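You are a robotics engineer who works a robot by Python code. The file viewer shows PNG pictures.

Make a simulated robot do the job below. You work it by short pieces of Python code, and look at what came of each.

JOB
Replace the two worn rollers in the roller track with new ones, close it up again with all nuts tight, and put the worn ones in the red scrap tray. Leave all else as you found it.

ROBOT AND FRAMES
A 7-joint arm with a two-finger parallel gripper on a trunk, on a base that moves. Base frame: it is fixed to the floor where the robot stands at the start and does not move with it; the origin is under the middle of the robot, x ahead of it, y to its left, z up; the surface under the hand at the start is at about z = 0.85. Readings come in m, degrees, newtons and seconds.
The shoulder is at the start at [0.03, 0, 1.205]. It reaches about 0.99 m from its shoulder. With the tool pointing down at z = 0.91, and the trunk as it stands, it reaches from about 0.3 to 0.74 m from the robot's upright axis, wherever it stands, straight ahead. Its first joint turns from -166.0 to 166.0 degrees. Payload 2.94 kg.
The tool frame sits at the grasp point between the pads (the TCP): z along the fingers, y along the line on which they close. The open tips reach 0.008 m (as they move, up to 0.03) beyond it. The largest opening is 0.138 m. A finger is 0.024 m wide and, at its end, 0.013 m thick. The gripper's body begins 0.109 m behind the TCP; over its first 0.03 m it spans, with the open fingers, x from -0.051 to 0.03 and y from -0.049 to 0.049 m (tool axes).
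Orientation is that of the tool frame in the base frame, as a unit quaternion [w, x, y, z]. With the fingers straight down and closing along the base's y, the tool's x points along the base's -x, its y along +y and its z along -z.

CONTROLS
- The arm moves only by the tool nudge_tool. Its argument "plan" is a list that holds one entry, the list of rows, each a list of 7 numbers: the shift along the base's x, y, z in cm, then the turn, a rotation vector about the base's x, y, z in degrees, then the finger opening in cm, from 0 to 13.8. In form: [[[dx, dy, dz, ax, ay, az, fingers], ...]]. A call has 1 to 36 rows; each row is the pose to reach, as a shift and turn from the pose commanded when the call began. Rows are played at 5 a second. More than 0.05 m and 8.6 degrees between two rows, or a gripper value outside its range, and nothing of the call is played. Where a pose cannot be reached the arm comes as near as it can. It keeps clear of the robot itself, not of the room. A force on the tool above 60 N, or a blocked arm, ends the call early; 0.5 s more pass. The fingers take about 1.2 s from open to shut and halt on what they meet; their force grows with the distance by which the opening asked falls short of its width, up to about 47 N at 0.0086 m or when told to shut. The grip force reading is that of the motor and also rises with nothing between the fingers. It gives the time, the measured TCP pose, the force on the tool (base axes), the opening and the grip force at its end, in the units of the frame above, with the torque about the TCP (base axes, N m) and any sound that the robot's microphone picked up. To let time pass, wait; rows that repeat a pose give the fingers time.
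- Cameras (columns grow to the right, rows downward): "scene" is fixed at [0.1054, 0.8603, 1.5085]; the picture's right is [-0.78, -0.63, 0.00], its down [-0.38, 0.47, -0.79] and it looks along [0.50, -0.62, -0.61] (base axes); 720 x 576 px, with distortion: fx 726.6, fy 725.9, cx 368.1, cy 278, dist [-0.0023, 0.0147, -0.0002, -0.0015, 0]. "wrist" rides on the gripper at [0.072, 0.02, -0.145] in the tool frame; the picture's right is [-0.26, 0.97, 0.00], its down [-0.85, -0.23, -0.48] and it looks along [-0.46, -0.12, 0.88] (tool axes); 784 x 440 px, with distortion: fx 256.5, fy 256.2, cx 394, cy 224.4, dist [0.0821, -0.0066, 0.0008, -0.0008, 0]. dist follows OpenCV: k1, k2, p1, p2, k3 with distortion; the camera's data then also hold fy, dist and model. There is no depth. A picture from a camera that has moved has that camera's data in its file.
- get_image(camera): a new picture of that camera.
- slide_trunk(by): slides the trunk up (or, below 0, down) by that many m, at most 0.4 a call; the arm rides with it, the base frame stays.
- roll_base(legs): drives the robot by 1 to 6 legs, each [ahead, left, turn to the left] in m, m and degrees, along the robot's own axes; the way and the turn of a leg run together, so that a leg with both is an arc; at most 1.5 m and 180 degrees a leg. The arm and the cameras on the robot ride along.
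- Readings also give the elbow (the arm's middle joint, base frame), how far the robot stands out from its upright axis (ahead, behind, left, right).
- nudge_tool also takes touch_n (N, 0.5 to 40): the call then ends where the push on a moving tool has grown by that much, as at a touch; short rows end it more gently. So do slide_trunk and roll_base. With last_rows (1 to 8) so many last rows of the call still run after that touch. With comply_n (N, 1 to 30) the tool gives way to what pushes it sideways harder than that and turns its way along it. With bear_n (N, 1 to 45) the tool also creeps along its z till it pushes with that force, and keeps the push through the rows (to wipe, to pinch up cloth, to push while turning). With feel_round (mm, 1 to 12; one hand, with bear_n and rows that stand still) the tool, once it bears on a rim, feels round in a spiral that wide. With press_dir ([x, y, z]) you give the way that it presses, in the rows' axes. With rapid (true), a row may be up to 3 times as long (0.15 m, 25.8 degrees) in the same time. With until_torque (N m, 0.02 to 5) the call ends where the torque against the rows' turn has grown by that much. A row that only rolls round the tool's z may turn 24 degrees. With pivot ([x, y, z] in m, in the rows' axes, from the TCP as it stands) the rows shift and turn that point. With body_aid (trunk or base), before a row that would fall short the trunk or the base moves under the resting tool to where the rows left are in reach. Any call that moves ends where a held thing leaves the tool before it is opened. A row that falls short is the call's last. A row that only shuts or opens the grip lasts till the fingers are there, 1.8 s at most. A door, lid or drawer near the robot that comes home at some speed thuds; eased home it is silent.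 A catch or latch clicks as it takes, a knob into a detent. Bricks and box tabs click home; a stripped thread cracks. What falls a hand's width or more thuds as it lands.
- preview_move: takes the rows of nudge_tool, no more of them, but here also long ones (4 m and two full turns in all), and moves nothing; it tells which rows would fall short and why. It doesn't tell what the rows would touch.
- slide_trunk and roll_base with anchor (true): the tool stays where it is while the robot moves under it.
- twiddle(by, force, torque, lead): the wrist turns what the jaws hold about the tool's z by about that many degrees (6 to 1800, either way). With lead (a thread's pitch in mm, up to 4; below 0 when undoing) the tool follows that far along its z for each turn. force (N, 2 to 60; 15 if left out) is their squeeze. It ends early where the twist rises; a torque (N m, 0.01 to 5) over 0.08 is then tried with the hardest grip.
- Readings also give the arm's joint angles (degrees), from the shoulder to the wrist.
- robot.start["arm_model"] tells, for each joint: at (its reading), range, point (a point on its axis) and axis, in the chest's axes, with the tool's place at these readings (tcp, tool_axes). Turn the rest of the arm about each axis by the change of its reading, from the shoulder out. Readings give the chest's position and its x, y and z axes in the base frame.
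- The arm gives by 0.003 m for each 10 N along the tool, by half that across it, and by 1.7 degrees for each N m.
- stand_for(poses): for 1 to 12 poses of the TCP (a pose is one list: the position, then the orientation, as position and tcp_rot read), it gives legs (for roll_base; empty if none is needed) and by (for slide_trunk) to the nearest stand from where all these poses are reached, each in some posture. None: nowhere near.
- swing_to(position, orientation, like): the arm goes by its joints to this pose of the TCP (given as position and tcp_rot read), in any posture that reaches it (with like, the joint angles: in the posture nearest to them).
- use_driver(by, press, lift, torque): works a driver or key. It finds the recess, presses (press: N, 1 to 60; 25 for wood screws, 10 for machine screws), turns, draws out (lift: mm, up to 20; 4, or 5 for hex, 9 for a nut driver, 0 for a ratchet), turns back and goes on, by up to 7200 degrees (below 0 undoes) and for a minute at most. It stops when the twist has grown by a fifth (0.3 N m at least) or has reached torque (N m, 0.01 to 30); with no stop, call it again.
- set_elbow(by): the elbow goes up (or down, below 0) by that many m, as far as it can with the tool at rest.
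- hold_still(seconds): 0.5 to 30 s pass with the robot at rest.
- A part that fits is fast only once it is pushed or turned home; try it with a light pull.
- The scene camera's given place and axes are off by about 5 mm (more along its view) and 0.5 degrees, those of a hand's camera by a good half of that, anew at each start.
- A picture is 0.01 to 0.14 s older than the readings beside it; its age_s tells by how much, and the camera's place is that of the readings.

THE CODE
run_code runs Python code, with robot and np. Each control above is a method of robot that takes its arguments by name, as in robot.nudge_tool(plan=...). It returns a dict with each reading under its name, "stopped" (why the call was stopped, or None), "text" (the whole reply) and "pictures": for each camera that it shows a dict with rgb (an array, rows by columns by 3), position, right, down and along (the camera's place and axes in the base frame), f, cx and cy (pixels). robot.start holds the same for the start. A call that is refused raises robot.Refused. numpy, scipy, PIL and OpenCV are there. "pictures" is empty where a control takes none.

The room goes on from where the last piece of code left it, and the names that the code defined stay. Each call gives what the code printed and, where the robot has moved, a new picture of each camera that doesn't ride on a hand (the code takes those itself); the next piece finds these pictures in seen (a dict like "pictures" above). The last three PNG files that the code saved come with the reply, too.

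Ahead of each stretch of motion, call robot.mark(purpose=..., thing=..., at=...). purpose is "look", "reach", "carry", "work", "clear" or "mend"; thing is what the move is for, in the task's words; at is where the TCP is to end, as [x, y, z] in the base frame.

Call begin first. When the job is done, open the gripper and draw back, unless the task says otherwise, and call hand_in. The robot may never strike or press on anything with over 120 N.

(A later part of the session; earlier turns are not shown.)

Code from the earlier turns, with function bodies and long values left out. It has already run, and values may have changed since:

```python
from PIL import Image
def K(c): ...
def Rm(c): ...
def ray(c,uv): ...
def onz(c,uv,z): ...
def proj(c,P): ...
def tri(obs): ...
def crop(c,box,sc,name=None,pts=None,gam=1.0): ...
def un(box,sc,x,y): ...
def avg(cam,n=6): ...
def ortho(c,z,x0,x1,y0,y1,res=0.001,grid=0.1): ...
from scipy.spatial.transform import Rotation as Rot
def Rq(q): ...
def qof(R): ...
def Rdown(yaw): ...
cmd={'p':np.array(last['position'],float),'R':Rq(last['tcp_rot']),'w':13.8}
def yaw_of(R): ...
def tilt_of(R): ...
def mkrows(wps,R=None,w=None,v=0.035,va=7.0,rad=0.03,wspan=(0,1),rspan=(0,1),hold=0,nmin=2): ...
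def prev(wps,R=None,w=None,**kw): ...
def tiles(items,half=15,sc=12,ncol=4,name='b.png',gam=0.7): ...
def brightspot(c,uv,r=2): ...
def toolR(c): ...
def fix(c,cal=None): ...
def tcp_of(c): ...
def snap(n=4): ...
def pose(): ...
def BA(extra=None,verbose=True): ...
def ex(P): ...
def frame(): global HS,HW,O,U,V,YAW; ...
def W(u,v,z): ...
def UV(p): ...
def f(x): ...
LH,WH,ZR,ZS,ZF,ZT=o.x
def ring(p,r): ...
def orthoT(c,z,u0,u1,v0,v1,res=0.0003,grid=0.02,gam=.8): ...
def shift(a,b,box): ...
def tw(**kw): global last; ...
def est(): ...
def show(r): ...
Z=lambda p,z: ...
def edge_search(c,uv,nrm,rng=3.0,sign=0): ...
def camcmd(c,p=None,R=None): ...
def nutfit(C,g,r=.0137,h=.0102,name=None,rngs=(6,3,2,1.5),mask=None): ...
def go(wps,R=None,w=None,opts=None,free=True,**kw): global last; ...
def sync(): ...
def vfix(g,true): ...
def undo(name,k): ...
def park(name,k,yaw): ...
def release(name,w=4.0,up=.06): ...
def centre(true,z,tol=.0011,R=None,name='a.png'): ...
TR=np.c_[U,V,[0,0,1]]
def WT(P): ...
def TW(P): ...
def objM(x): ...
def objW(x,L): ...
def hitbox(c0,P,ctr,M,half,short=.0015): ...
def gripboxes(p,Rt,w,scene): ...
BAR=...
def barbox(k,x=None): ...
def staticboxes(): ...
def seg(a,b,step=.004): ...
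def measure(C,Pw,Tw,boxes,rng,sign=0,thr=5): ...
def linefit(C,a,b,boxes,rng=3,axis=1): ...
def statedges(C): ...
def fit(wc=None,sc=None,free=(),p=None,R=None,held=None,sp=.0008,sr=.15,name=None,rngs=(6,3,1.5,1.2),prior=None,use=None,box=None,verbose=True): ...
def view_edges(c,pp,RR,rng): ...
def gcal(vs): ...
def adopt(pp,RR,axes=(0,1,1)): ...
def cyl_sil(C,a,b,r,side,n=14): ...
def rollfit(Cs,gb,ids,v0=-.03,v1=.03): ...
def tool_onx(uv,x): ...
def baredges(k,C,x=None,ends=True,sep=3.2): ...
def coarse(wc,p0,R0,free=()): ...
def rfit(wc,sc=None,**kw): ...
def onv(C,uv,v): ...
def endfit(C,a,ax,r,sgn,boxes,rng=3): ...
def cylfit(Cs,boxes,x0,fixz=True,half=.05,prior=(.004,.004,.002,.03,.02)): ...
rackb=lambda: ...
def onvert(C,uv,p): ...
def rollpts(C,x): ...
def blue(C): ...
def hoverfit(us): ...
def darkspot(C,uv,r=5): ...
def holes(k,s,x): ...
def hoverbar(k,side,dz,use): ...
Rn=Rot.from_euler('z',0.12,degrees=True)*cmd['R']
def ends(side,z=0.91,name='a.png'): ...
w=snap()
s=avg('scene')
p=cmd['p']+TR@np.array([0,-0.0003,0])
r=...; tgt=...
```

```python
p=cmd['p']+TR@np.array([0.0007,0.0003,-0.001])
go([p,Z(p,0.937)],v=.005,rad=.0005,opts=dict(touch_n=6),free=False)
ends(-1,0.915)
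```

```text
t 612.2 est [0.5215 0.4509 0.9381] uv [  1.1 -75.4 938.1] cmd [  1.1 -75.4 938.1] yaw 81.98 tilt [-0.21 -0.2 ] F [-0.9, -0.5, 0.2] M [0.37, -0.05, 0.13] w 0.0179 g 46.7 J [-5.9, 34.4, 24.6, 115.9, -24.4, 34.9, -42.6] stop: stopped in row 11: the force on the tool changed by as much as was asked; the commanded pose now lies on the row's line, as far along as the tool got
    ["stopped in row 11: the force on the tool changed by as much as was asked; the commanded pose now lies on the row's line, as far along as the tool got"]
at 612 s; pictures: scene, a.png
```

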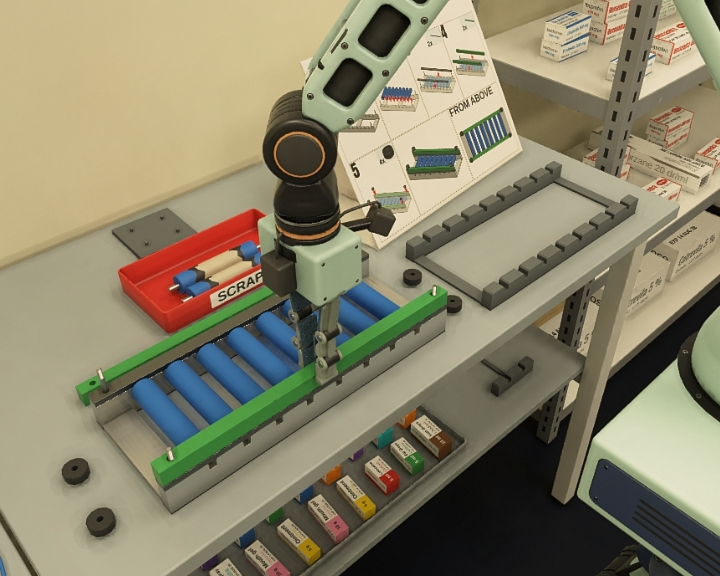

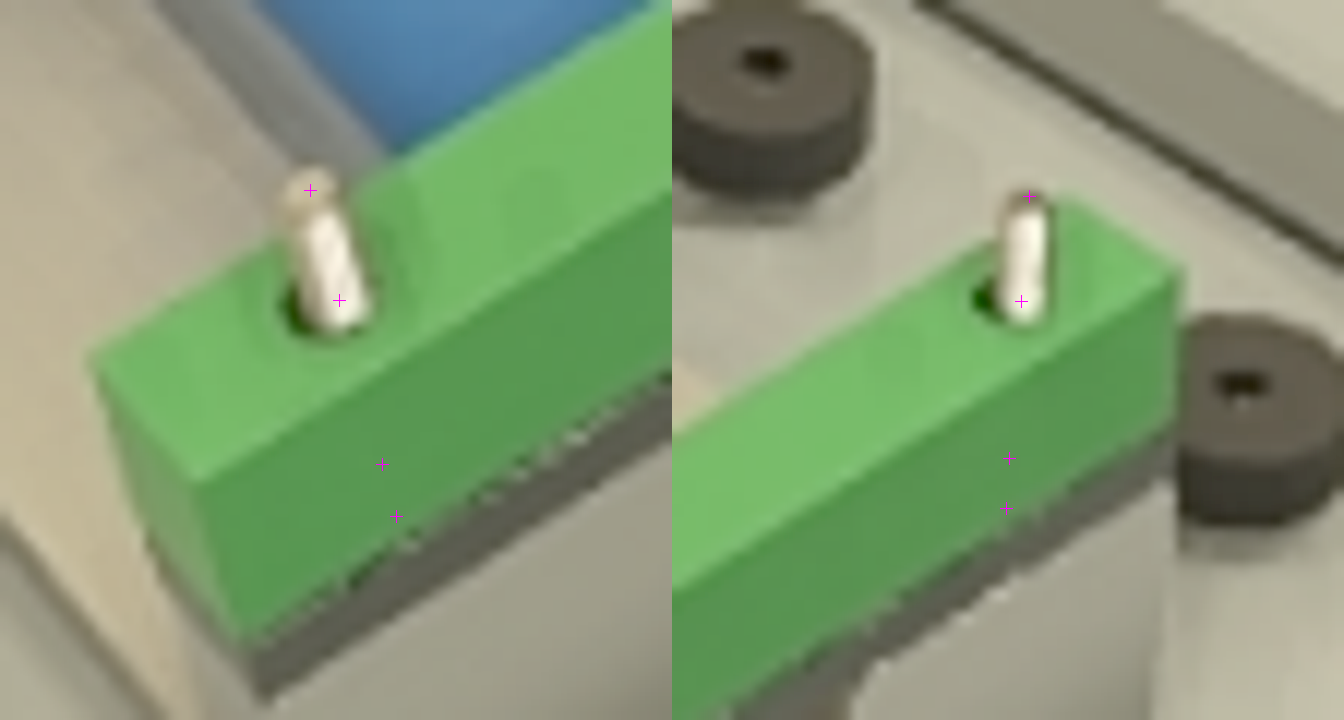

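```python
release('near green rail',w=2.6,up=.025)
BAR['railN']['x']=np.array([0.0008,-0.0756,ZS,0,0,0])
tgt=W(-0.001,0.1245,0.910)
robot.mark(purpose='reach',thing='far green rail',at=Z(tgt,0.8912).tolist())
go([Z(cmd['p'],0.968),Z(tgt,0.962),tgt],Rdown(YAW+90),hold=1,rad=.018,v=.03,free=False)
w=snap(); s=avg('scene')
pp,RR,xs=rfit(w,s,free=['railF'],name='f',use=['railN','stripF'],prior=[.002,.002,.0003,.01,.001,.003])
```

```text
t 613.2 est [0.5225 0.4499 0.9379] uv [  0.2 -74.2 937.9] cmd [  1.1 -75.4 938.1] yaw 81.93 tilt [-0.19 -0.19] F [-0.5, 0.2, 0.7] M [0.02, 0.0, -0.02] w 0.0252 g 0.1 J [-5.8, 34.4, 24.6, 116.0, -24.4, 34.9, -42.7] stop: None
    ['mean force: [0.04, 0.11, -0.08]']
t 616.1 est [0.7187 0.4194 0.91  ] uv [ -2.3 124.2 910. ] cmd [ -1.  124.5 910. ] yaw 82.02 tilt [-0.1  0.1] F [-0.5, -0.9, 0.3] M [0.03, -0.02, -0.02] w 0.0252 g 0.0 J [-4.5, 59.1, 23.2, 70.8, -24.2, 54.8, -58.2] stop: None
coarse dv 0.9
hand uvz [ -2.31 124.74 909.76] +- [0.8  0.1  0.36] yaw-YAW 90.07 tilt [-0.09  0.13]  moved [ 0.   -0.39 -0.27]
railF [ -0.97 125.53 847.89] [ 0.06 -0.14  0.03] +- [0.12 0.21 0.2 ] [0.08 0.05 0.16] holes L/R [[191.4, 125.7, 847.4], [-193.3, 125.3, 848.4]]
  edges [(0, 'railN', 47, 0.14), (0, 'railN', 32, -0.19), (0, 'railF', 39, 0.09), (0, 'railF', 22, -0.01), (0, 'stripF', 29, -0.06), (1, 'railF', 85, -0.03), (1, 'railF', 92, -0.14), (1, 'railF', 13, 0.04), (1, 'railF', 16, -0.02)]
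at 616 s; pictures: scene, f0.png, f1.png
```

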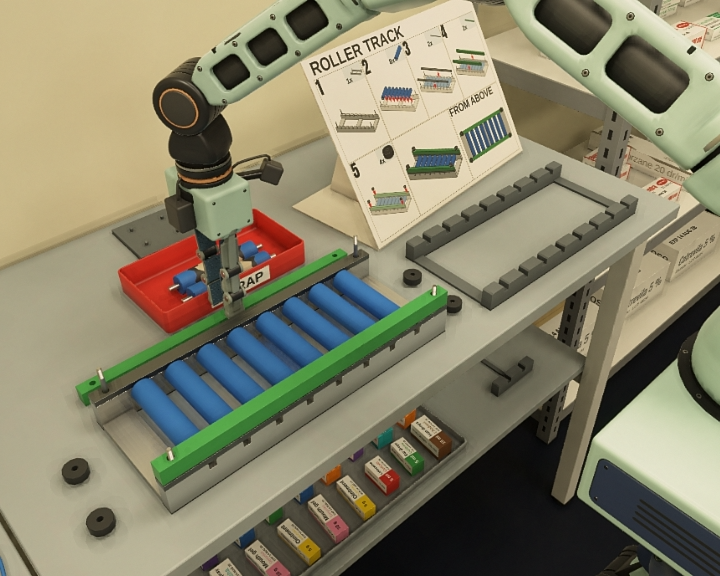

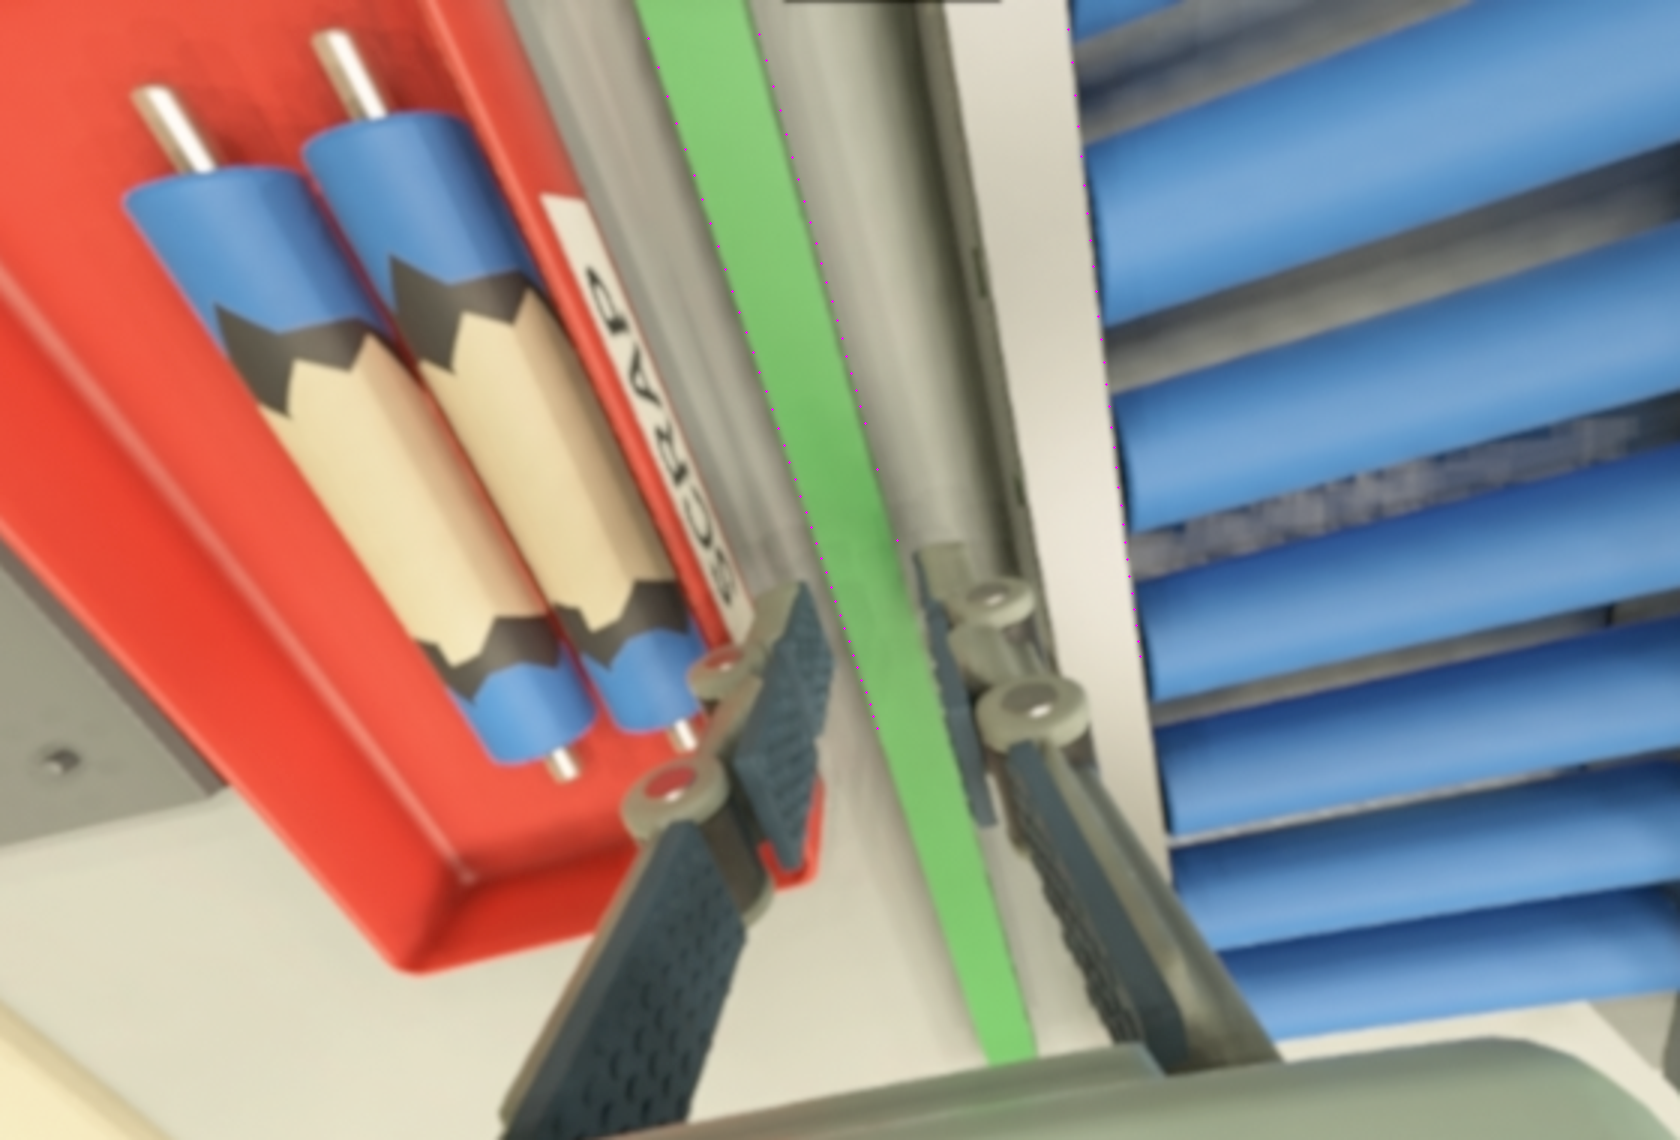

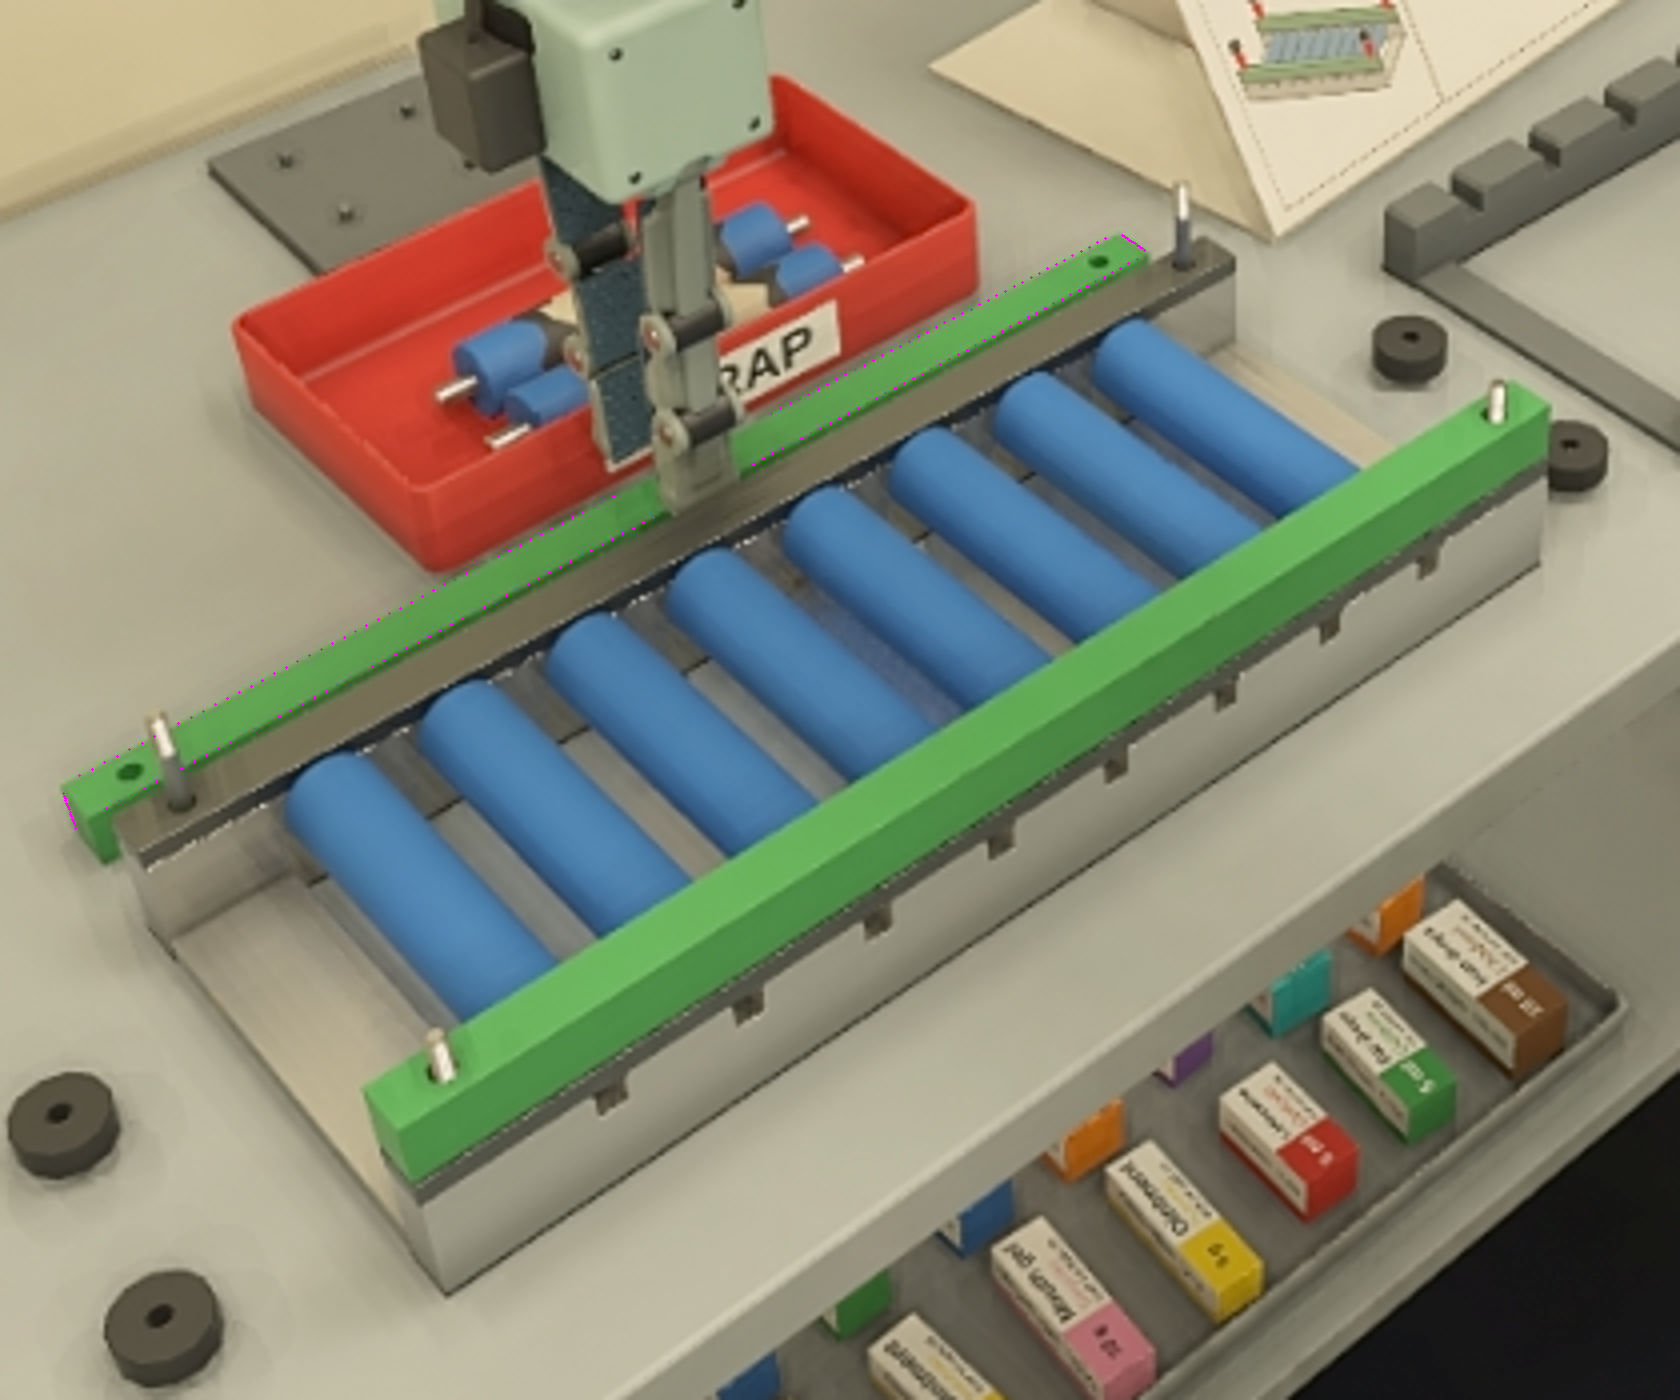

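```python
p=cmd['p']+TR@np.array([0.0005,0.0004,0])
r=go([Z(p,0.8912)],v=.008,opts=dict(touch_n=5),free=False)
if not r['stopped']:
    r=go([cmd['p']],w=0,nmin=2); zg=est()[0][2]
    tgt=W(0.0003,HW+0.0003,0.980)
    robot.mark(purpose='carry',thing='far green rail',at=Z(tgt,0.9385).tolist())
    go([Z(cmd['p'],0.985),Z(tgt,0.985),tgt],hold=2,rad=.02,v=.025,free=False)
    pp,RR,E=hoverbar('railF',1,zg-0.871,use=['railN'])
```

```text
t 617.5 est [0.7188 0.4195 0.8916] uv [ -2.2 124.3 891.6] cmd [ -0.5 124.9 891.2] yaw 81.94 tilt [-0.1   0.12] F [-0.2, 0.9, 0.9] M [0.0, 0.0, -0.02] w 0.0252 g 0.1 J [-4.8, 60.9, 22.7, 70.6, -24.7, 53.2, -58.0] stop: None
t 618.7 est [0.7189 0.4194 0.8916] uv [ -2.3 124.4 891.6] cmd [ -0.5 124.9 891.2] yaw 81.94 tilt [-0.1   0.12] F [-0.5, -0.6, -1.1] M [0.0, -0.01, -0.02] w 0.0179 g 46.9 J [-4.8, 60.9, 22.7, 70.5, -24.7, 53.3, -58.0] stop: None
    ['mean force: [0.2, 0.17, 0.02]']
t 620.9 est [0.6711 0.4266 0.9805] uv [ -1.9  76.1 980.5] cmd [  0.3  76.2 980. ] yaw 81.93 tilt [-0.08  0.12] F [-0.3, -0.2, -2.2] M [0.02, 0.03, -0.02] w 0.0179 g 46.2 J [-2.9, 46.2, 25.1, 83.7, -21.7, 54.9, -55.9] stop: None
    ['mean force: [0.16, -0.09, -1.82]']
coarse dv -0.9
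hand uvz [ -1.91  76.15 979.86] +- [0.8  0.23 0.32] yaw-YAW 90.08 tilt [-0.43  0.23]  moved [ 0.    0.94 -0.61]
railF [  0.08  76.13 936.81] [ 0.03 -0.12  0.27] +- [0.13 0.26 0.26] [0.06 0.07 0.25] holes L/R [[192.4, 76.2, 936.4], [-192.2, 76.0, 937.2]]
  edges [(0, 'railN', 66, -0.12), (0, 'railN', 68, -0.07), (0, 'railF', 24, -0.04), (0, 'railF', 25, 0.06), (0, None, 60, 0.39), (1, 'railF', 82, -0.13), (1, 'railF', 90, -0.17), (1, 'railF', 92, 0.22), (1, 'railF', 12, 0.02), (1, 'railF', 16, -0.09), (1, 'railF', 16, -0.03)]
holes from spots [[191.9, 76.2, 958.6], [-192.1, 75.5, 959.4]]
to go: du 0.12 dv 0.01 mm, dyaw 0.12 deg
at 621 s; pictures: scene, f0.png, f1.png, holes.png
```

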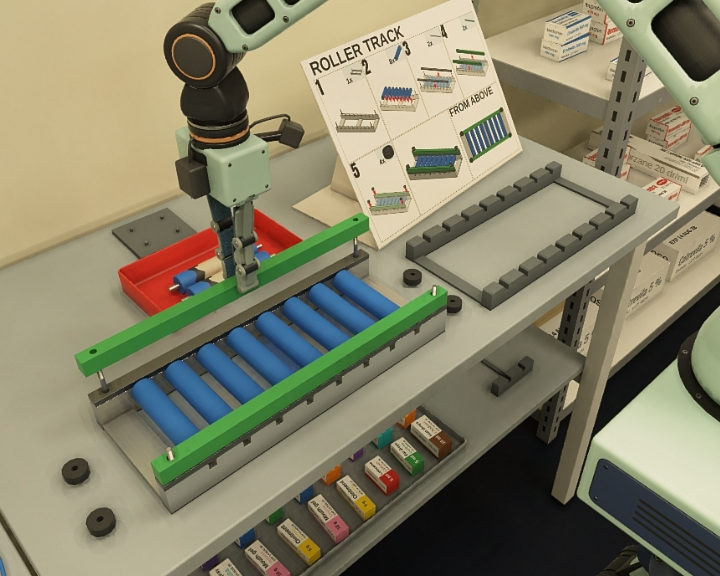

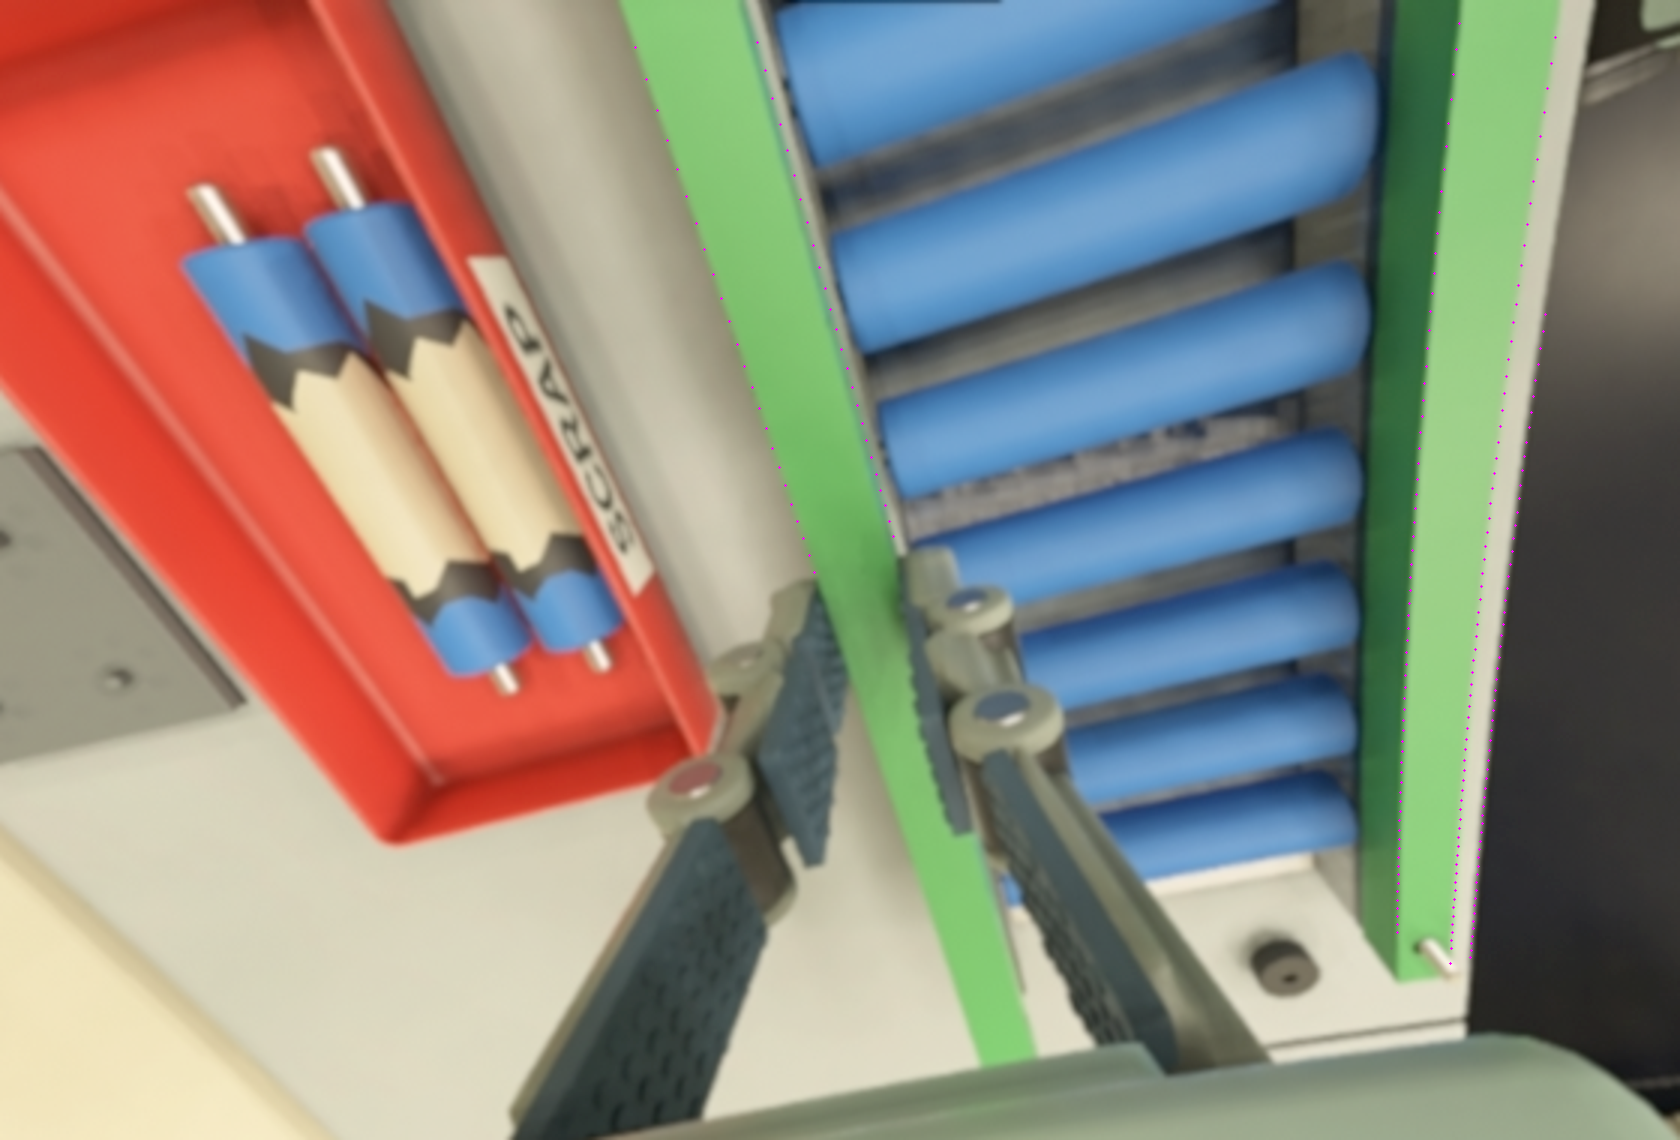

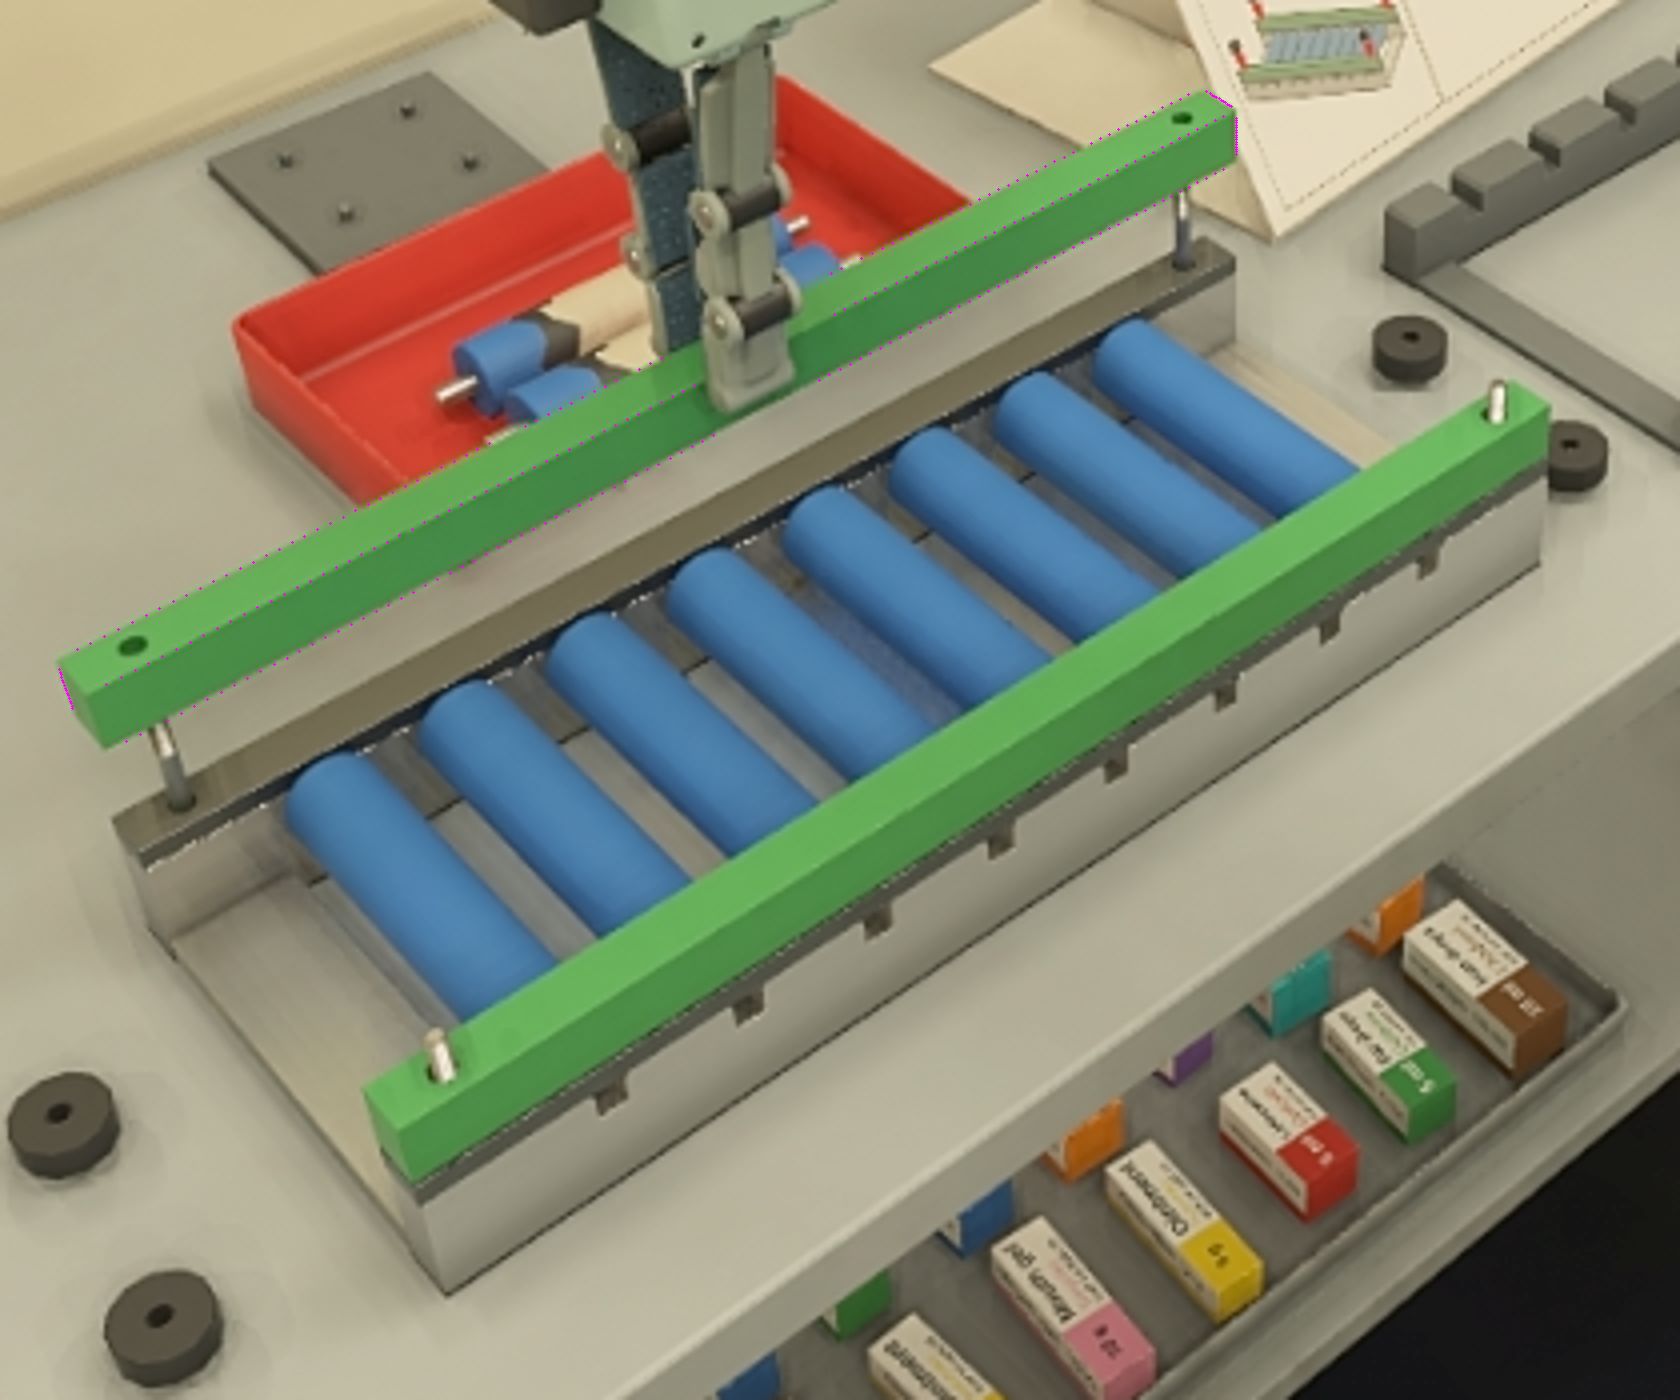

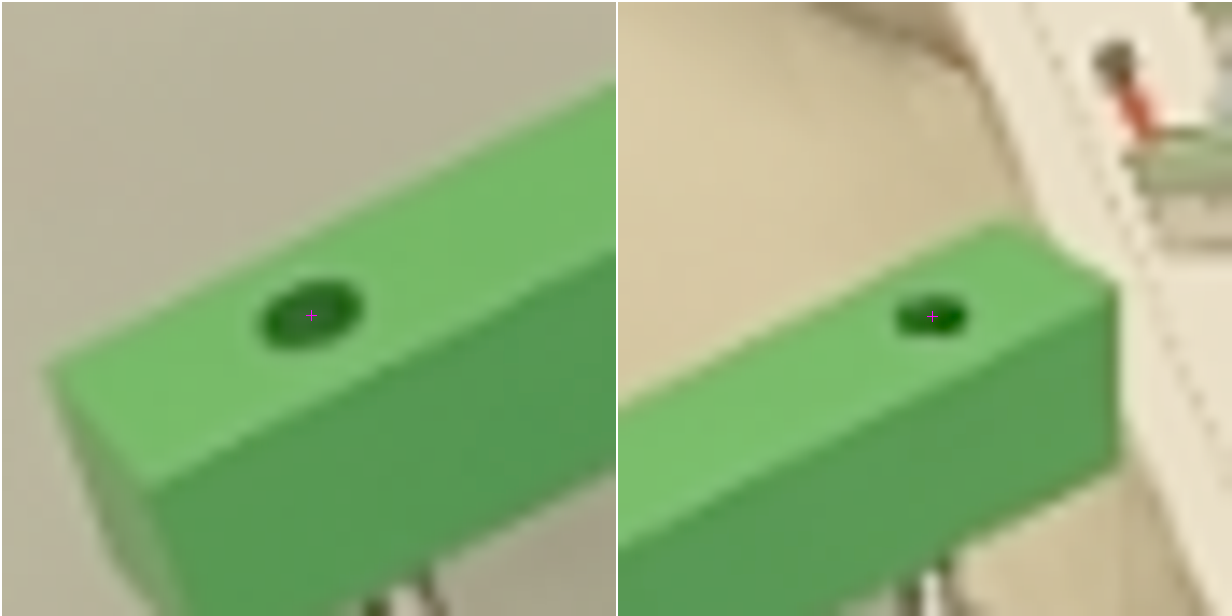

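```python
p=cmd['p']+TR@np.array([0.0,0.0007,-0.001])
go([p,Z(p,0.9365)],v=.005,rad=.0005,opts=dict(touch_n=6),free=False)
ends(1,0.915)
```

```text
t 623.0 est [0.6717 0.4286 0.9621] uv [  0.2  76.5 962.1] cmd [  0.2  76.5 962.1] yaw 81.94 tilt [-0.08  0.06] F [0.2, 0.4, 0.1] M [-0.02, 0.0, 0.03] w 0.0179 g 46.4 J [-3.4, 48.1, 24.4, 83.6, -22.4, 53.2, -55.5] stop: stopped in row 8: the force on the tool changed by as much as was asked; the commanded pose now lies on the row's line, as far along as the tool got
    ["stopped in row 8: the force on the tool changed by as much as was asked; the commanded pose now lies on the row's line, as far along as the tool got"]
at 623 s; pictures: scene, a.png
```

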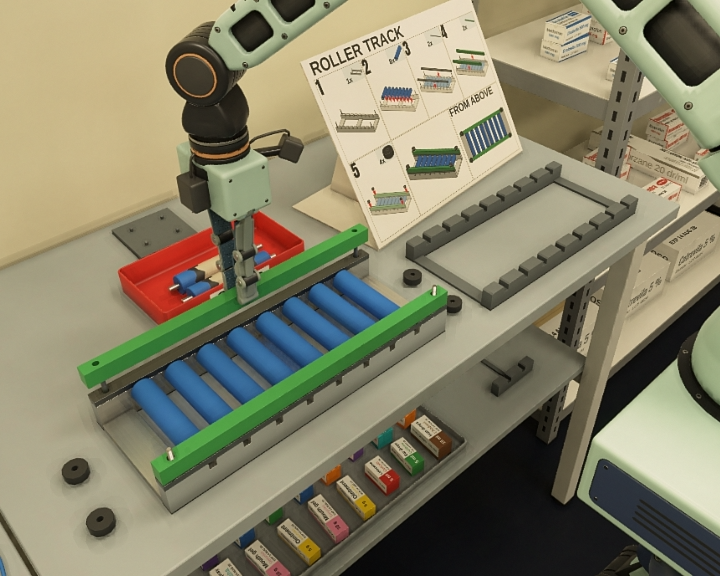

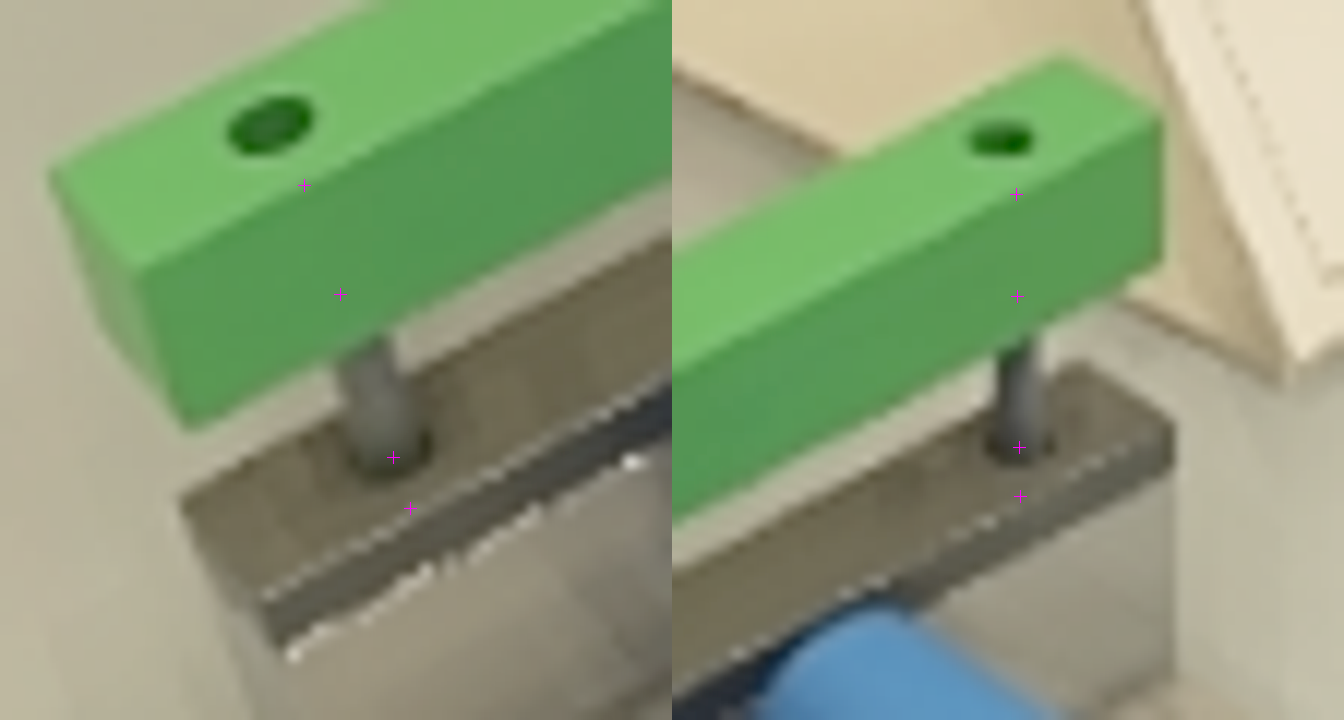

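```python
pp,RR,E=hoverbar('railF',1,zg-0.871,use=['railN'])
for i in range(3): print(np.round(UV(pose()[0])*1000,1))
```

```text
coarse dv 0.6
hand uvz [  0.17  77.56 961.16] +- [0.8  0.23 0.29] yaw-YAW 90.06 tilt [-0.38  0.29]  moved [ 0.    0.49 -0.94]
railF [  1.11  77.55 918.15] [ 0.08 -0.11  0.26] +- [0.13 0.26 0.27] [0.06 0.07 0.25] holes L/R [[193.4, 77.8, 917.8], [-191.2, 77.3, 918.5]]
  edges [(0, 'railN', 65, -0.35), (0, 'railN', 64, 0.1), (0, 'railF', 24, -0.01), (0, 'railF', 23, 0.04), (0, None, 60, 0.31), (1, 'railF', 85, -0.12), (1, 'railF', 90, -0.21), (1, 'railF', 93, 0.3), (1, 'railF', 13, 0.01), (1, 'railF', 16, 0.03), (1, 'railF', 16, -0.02)]
holes from spots [[193.1, 77.6, 940.0], [-191.1, 76.9, 940.7]]
to go: du -0.99 dv -1.38 mm, dyaw 0.10 deg
[  0.1  76.5 961.6]
[  0.1  76.5 961.6]
[  0.1  76.5 961.6]
at 623 s; pictures: f0.png, f1.png, holes.png
```

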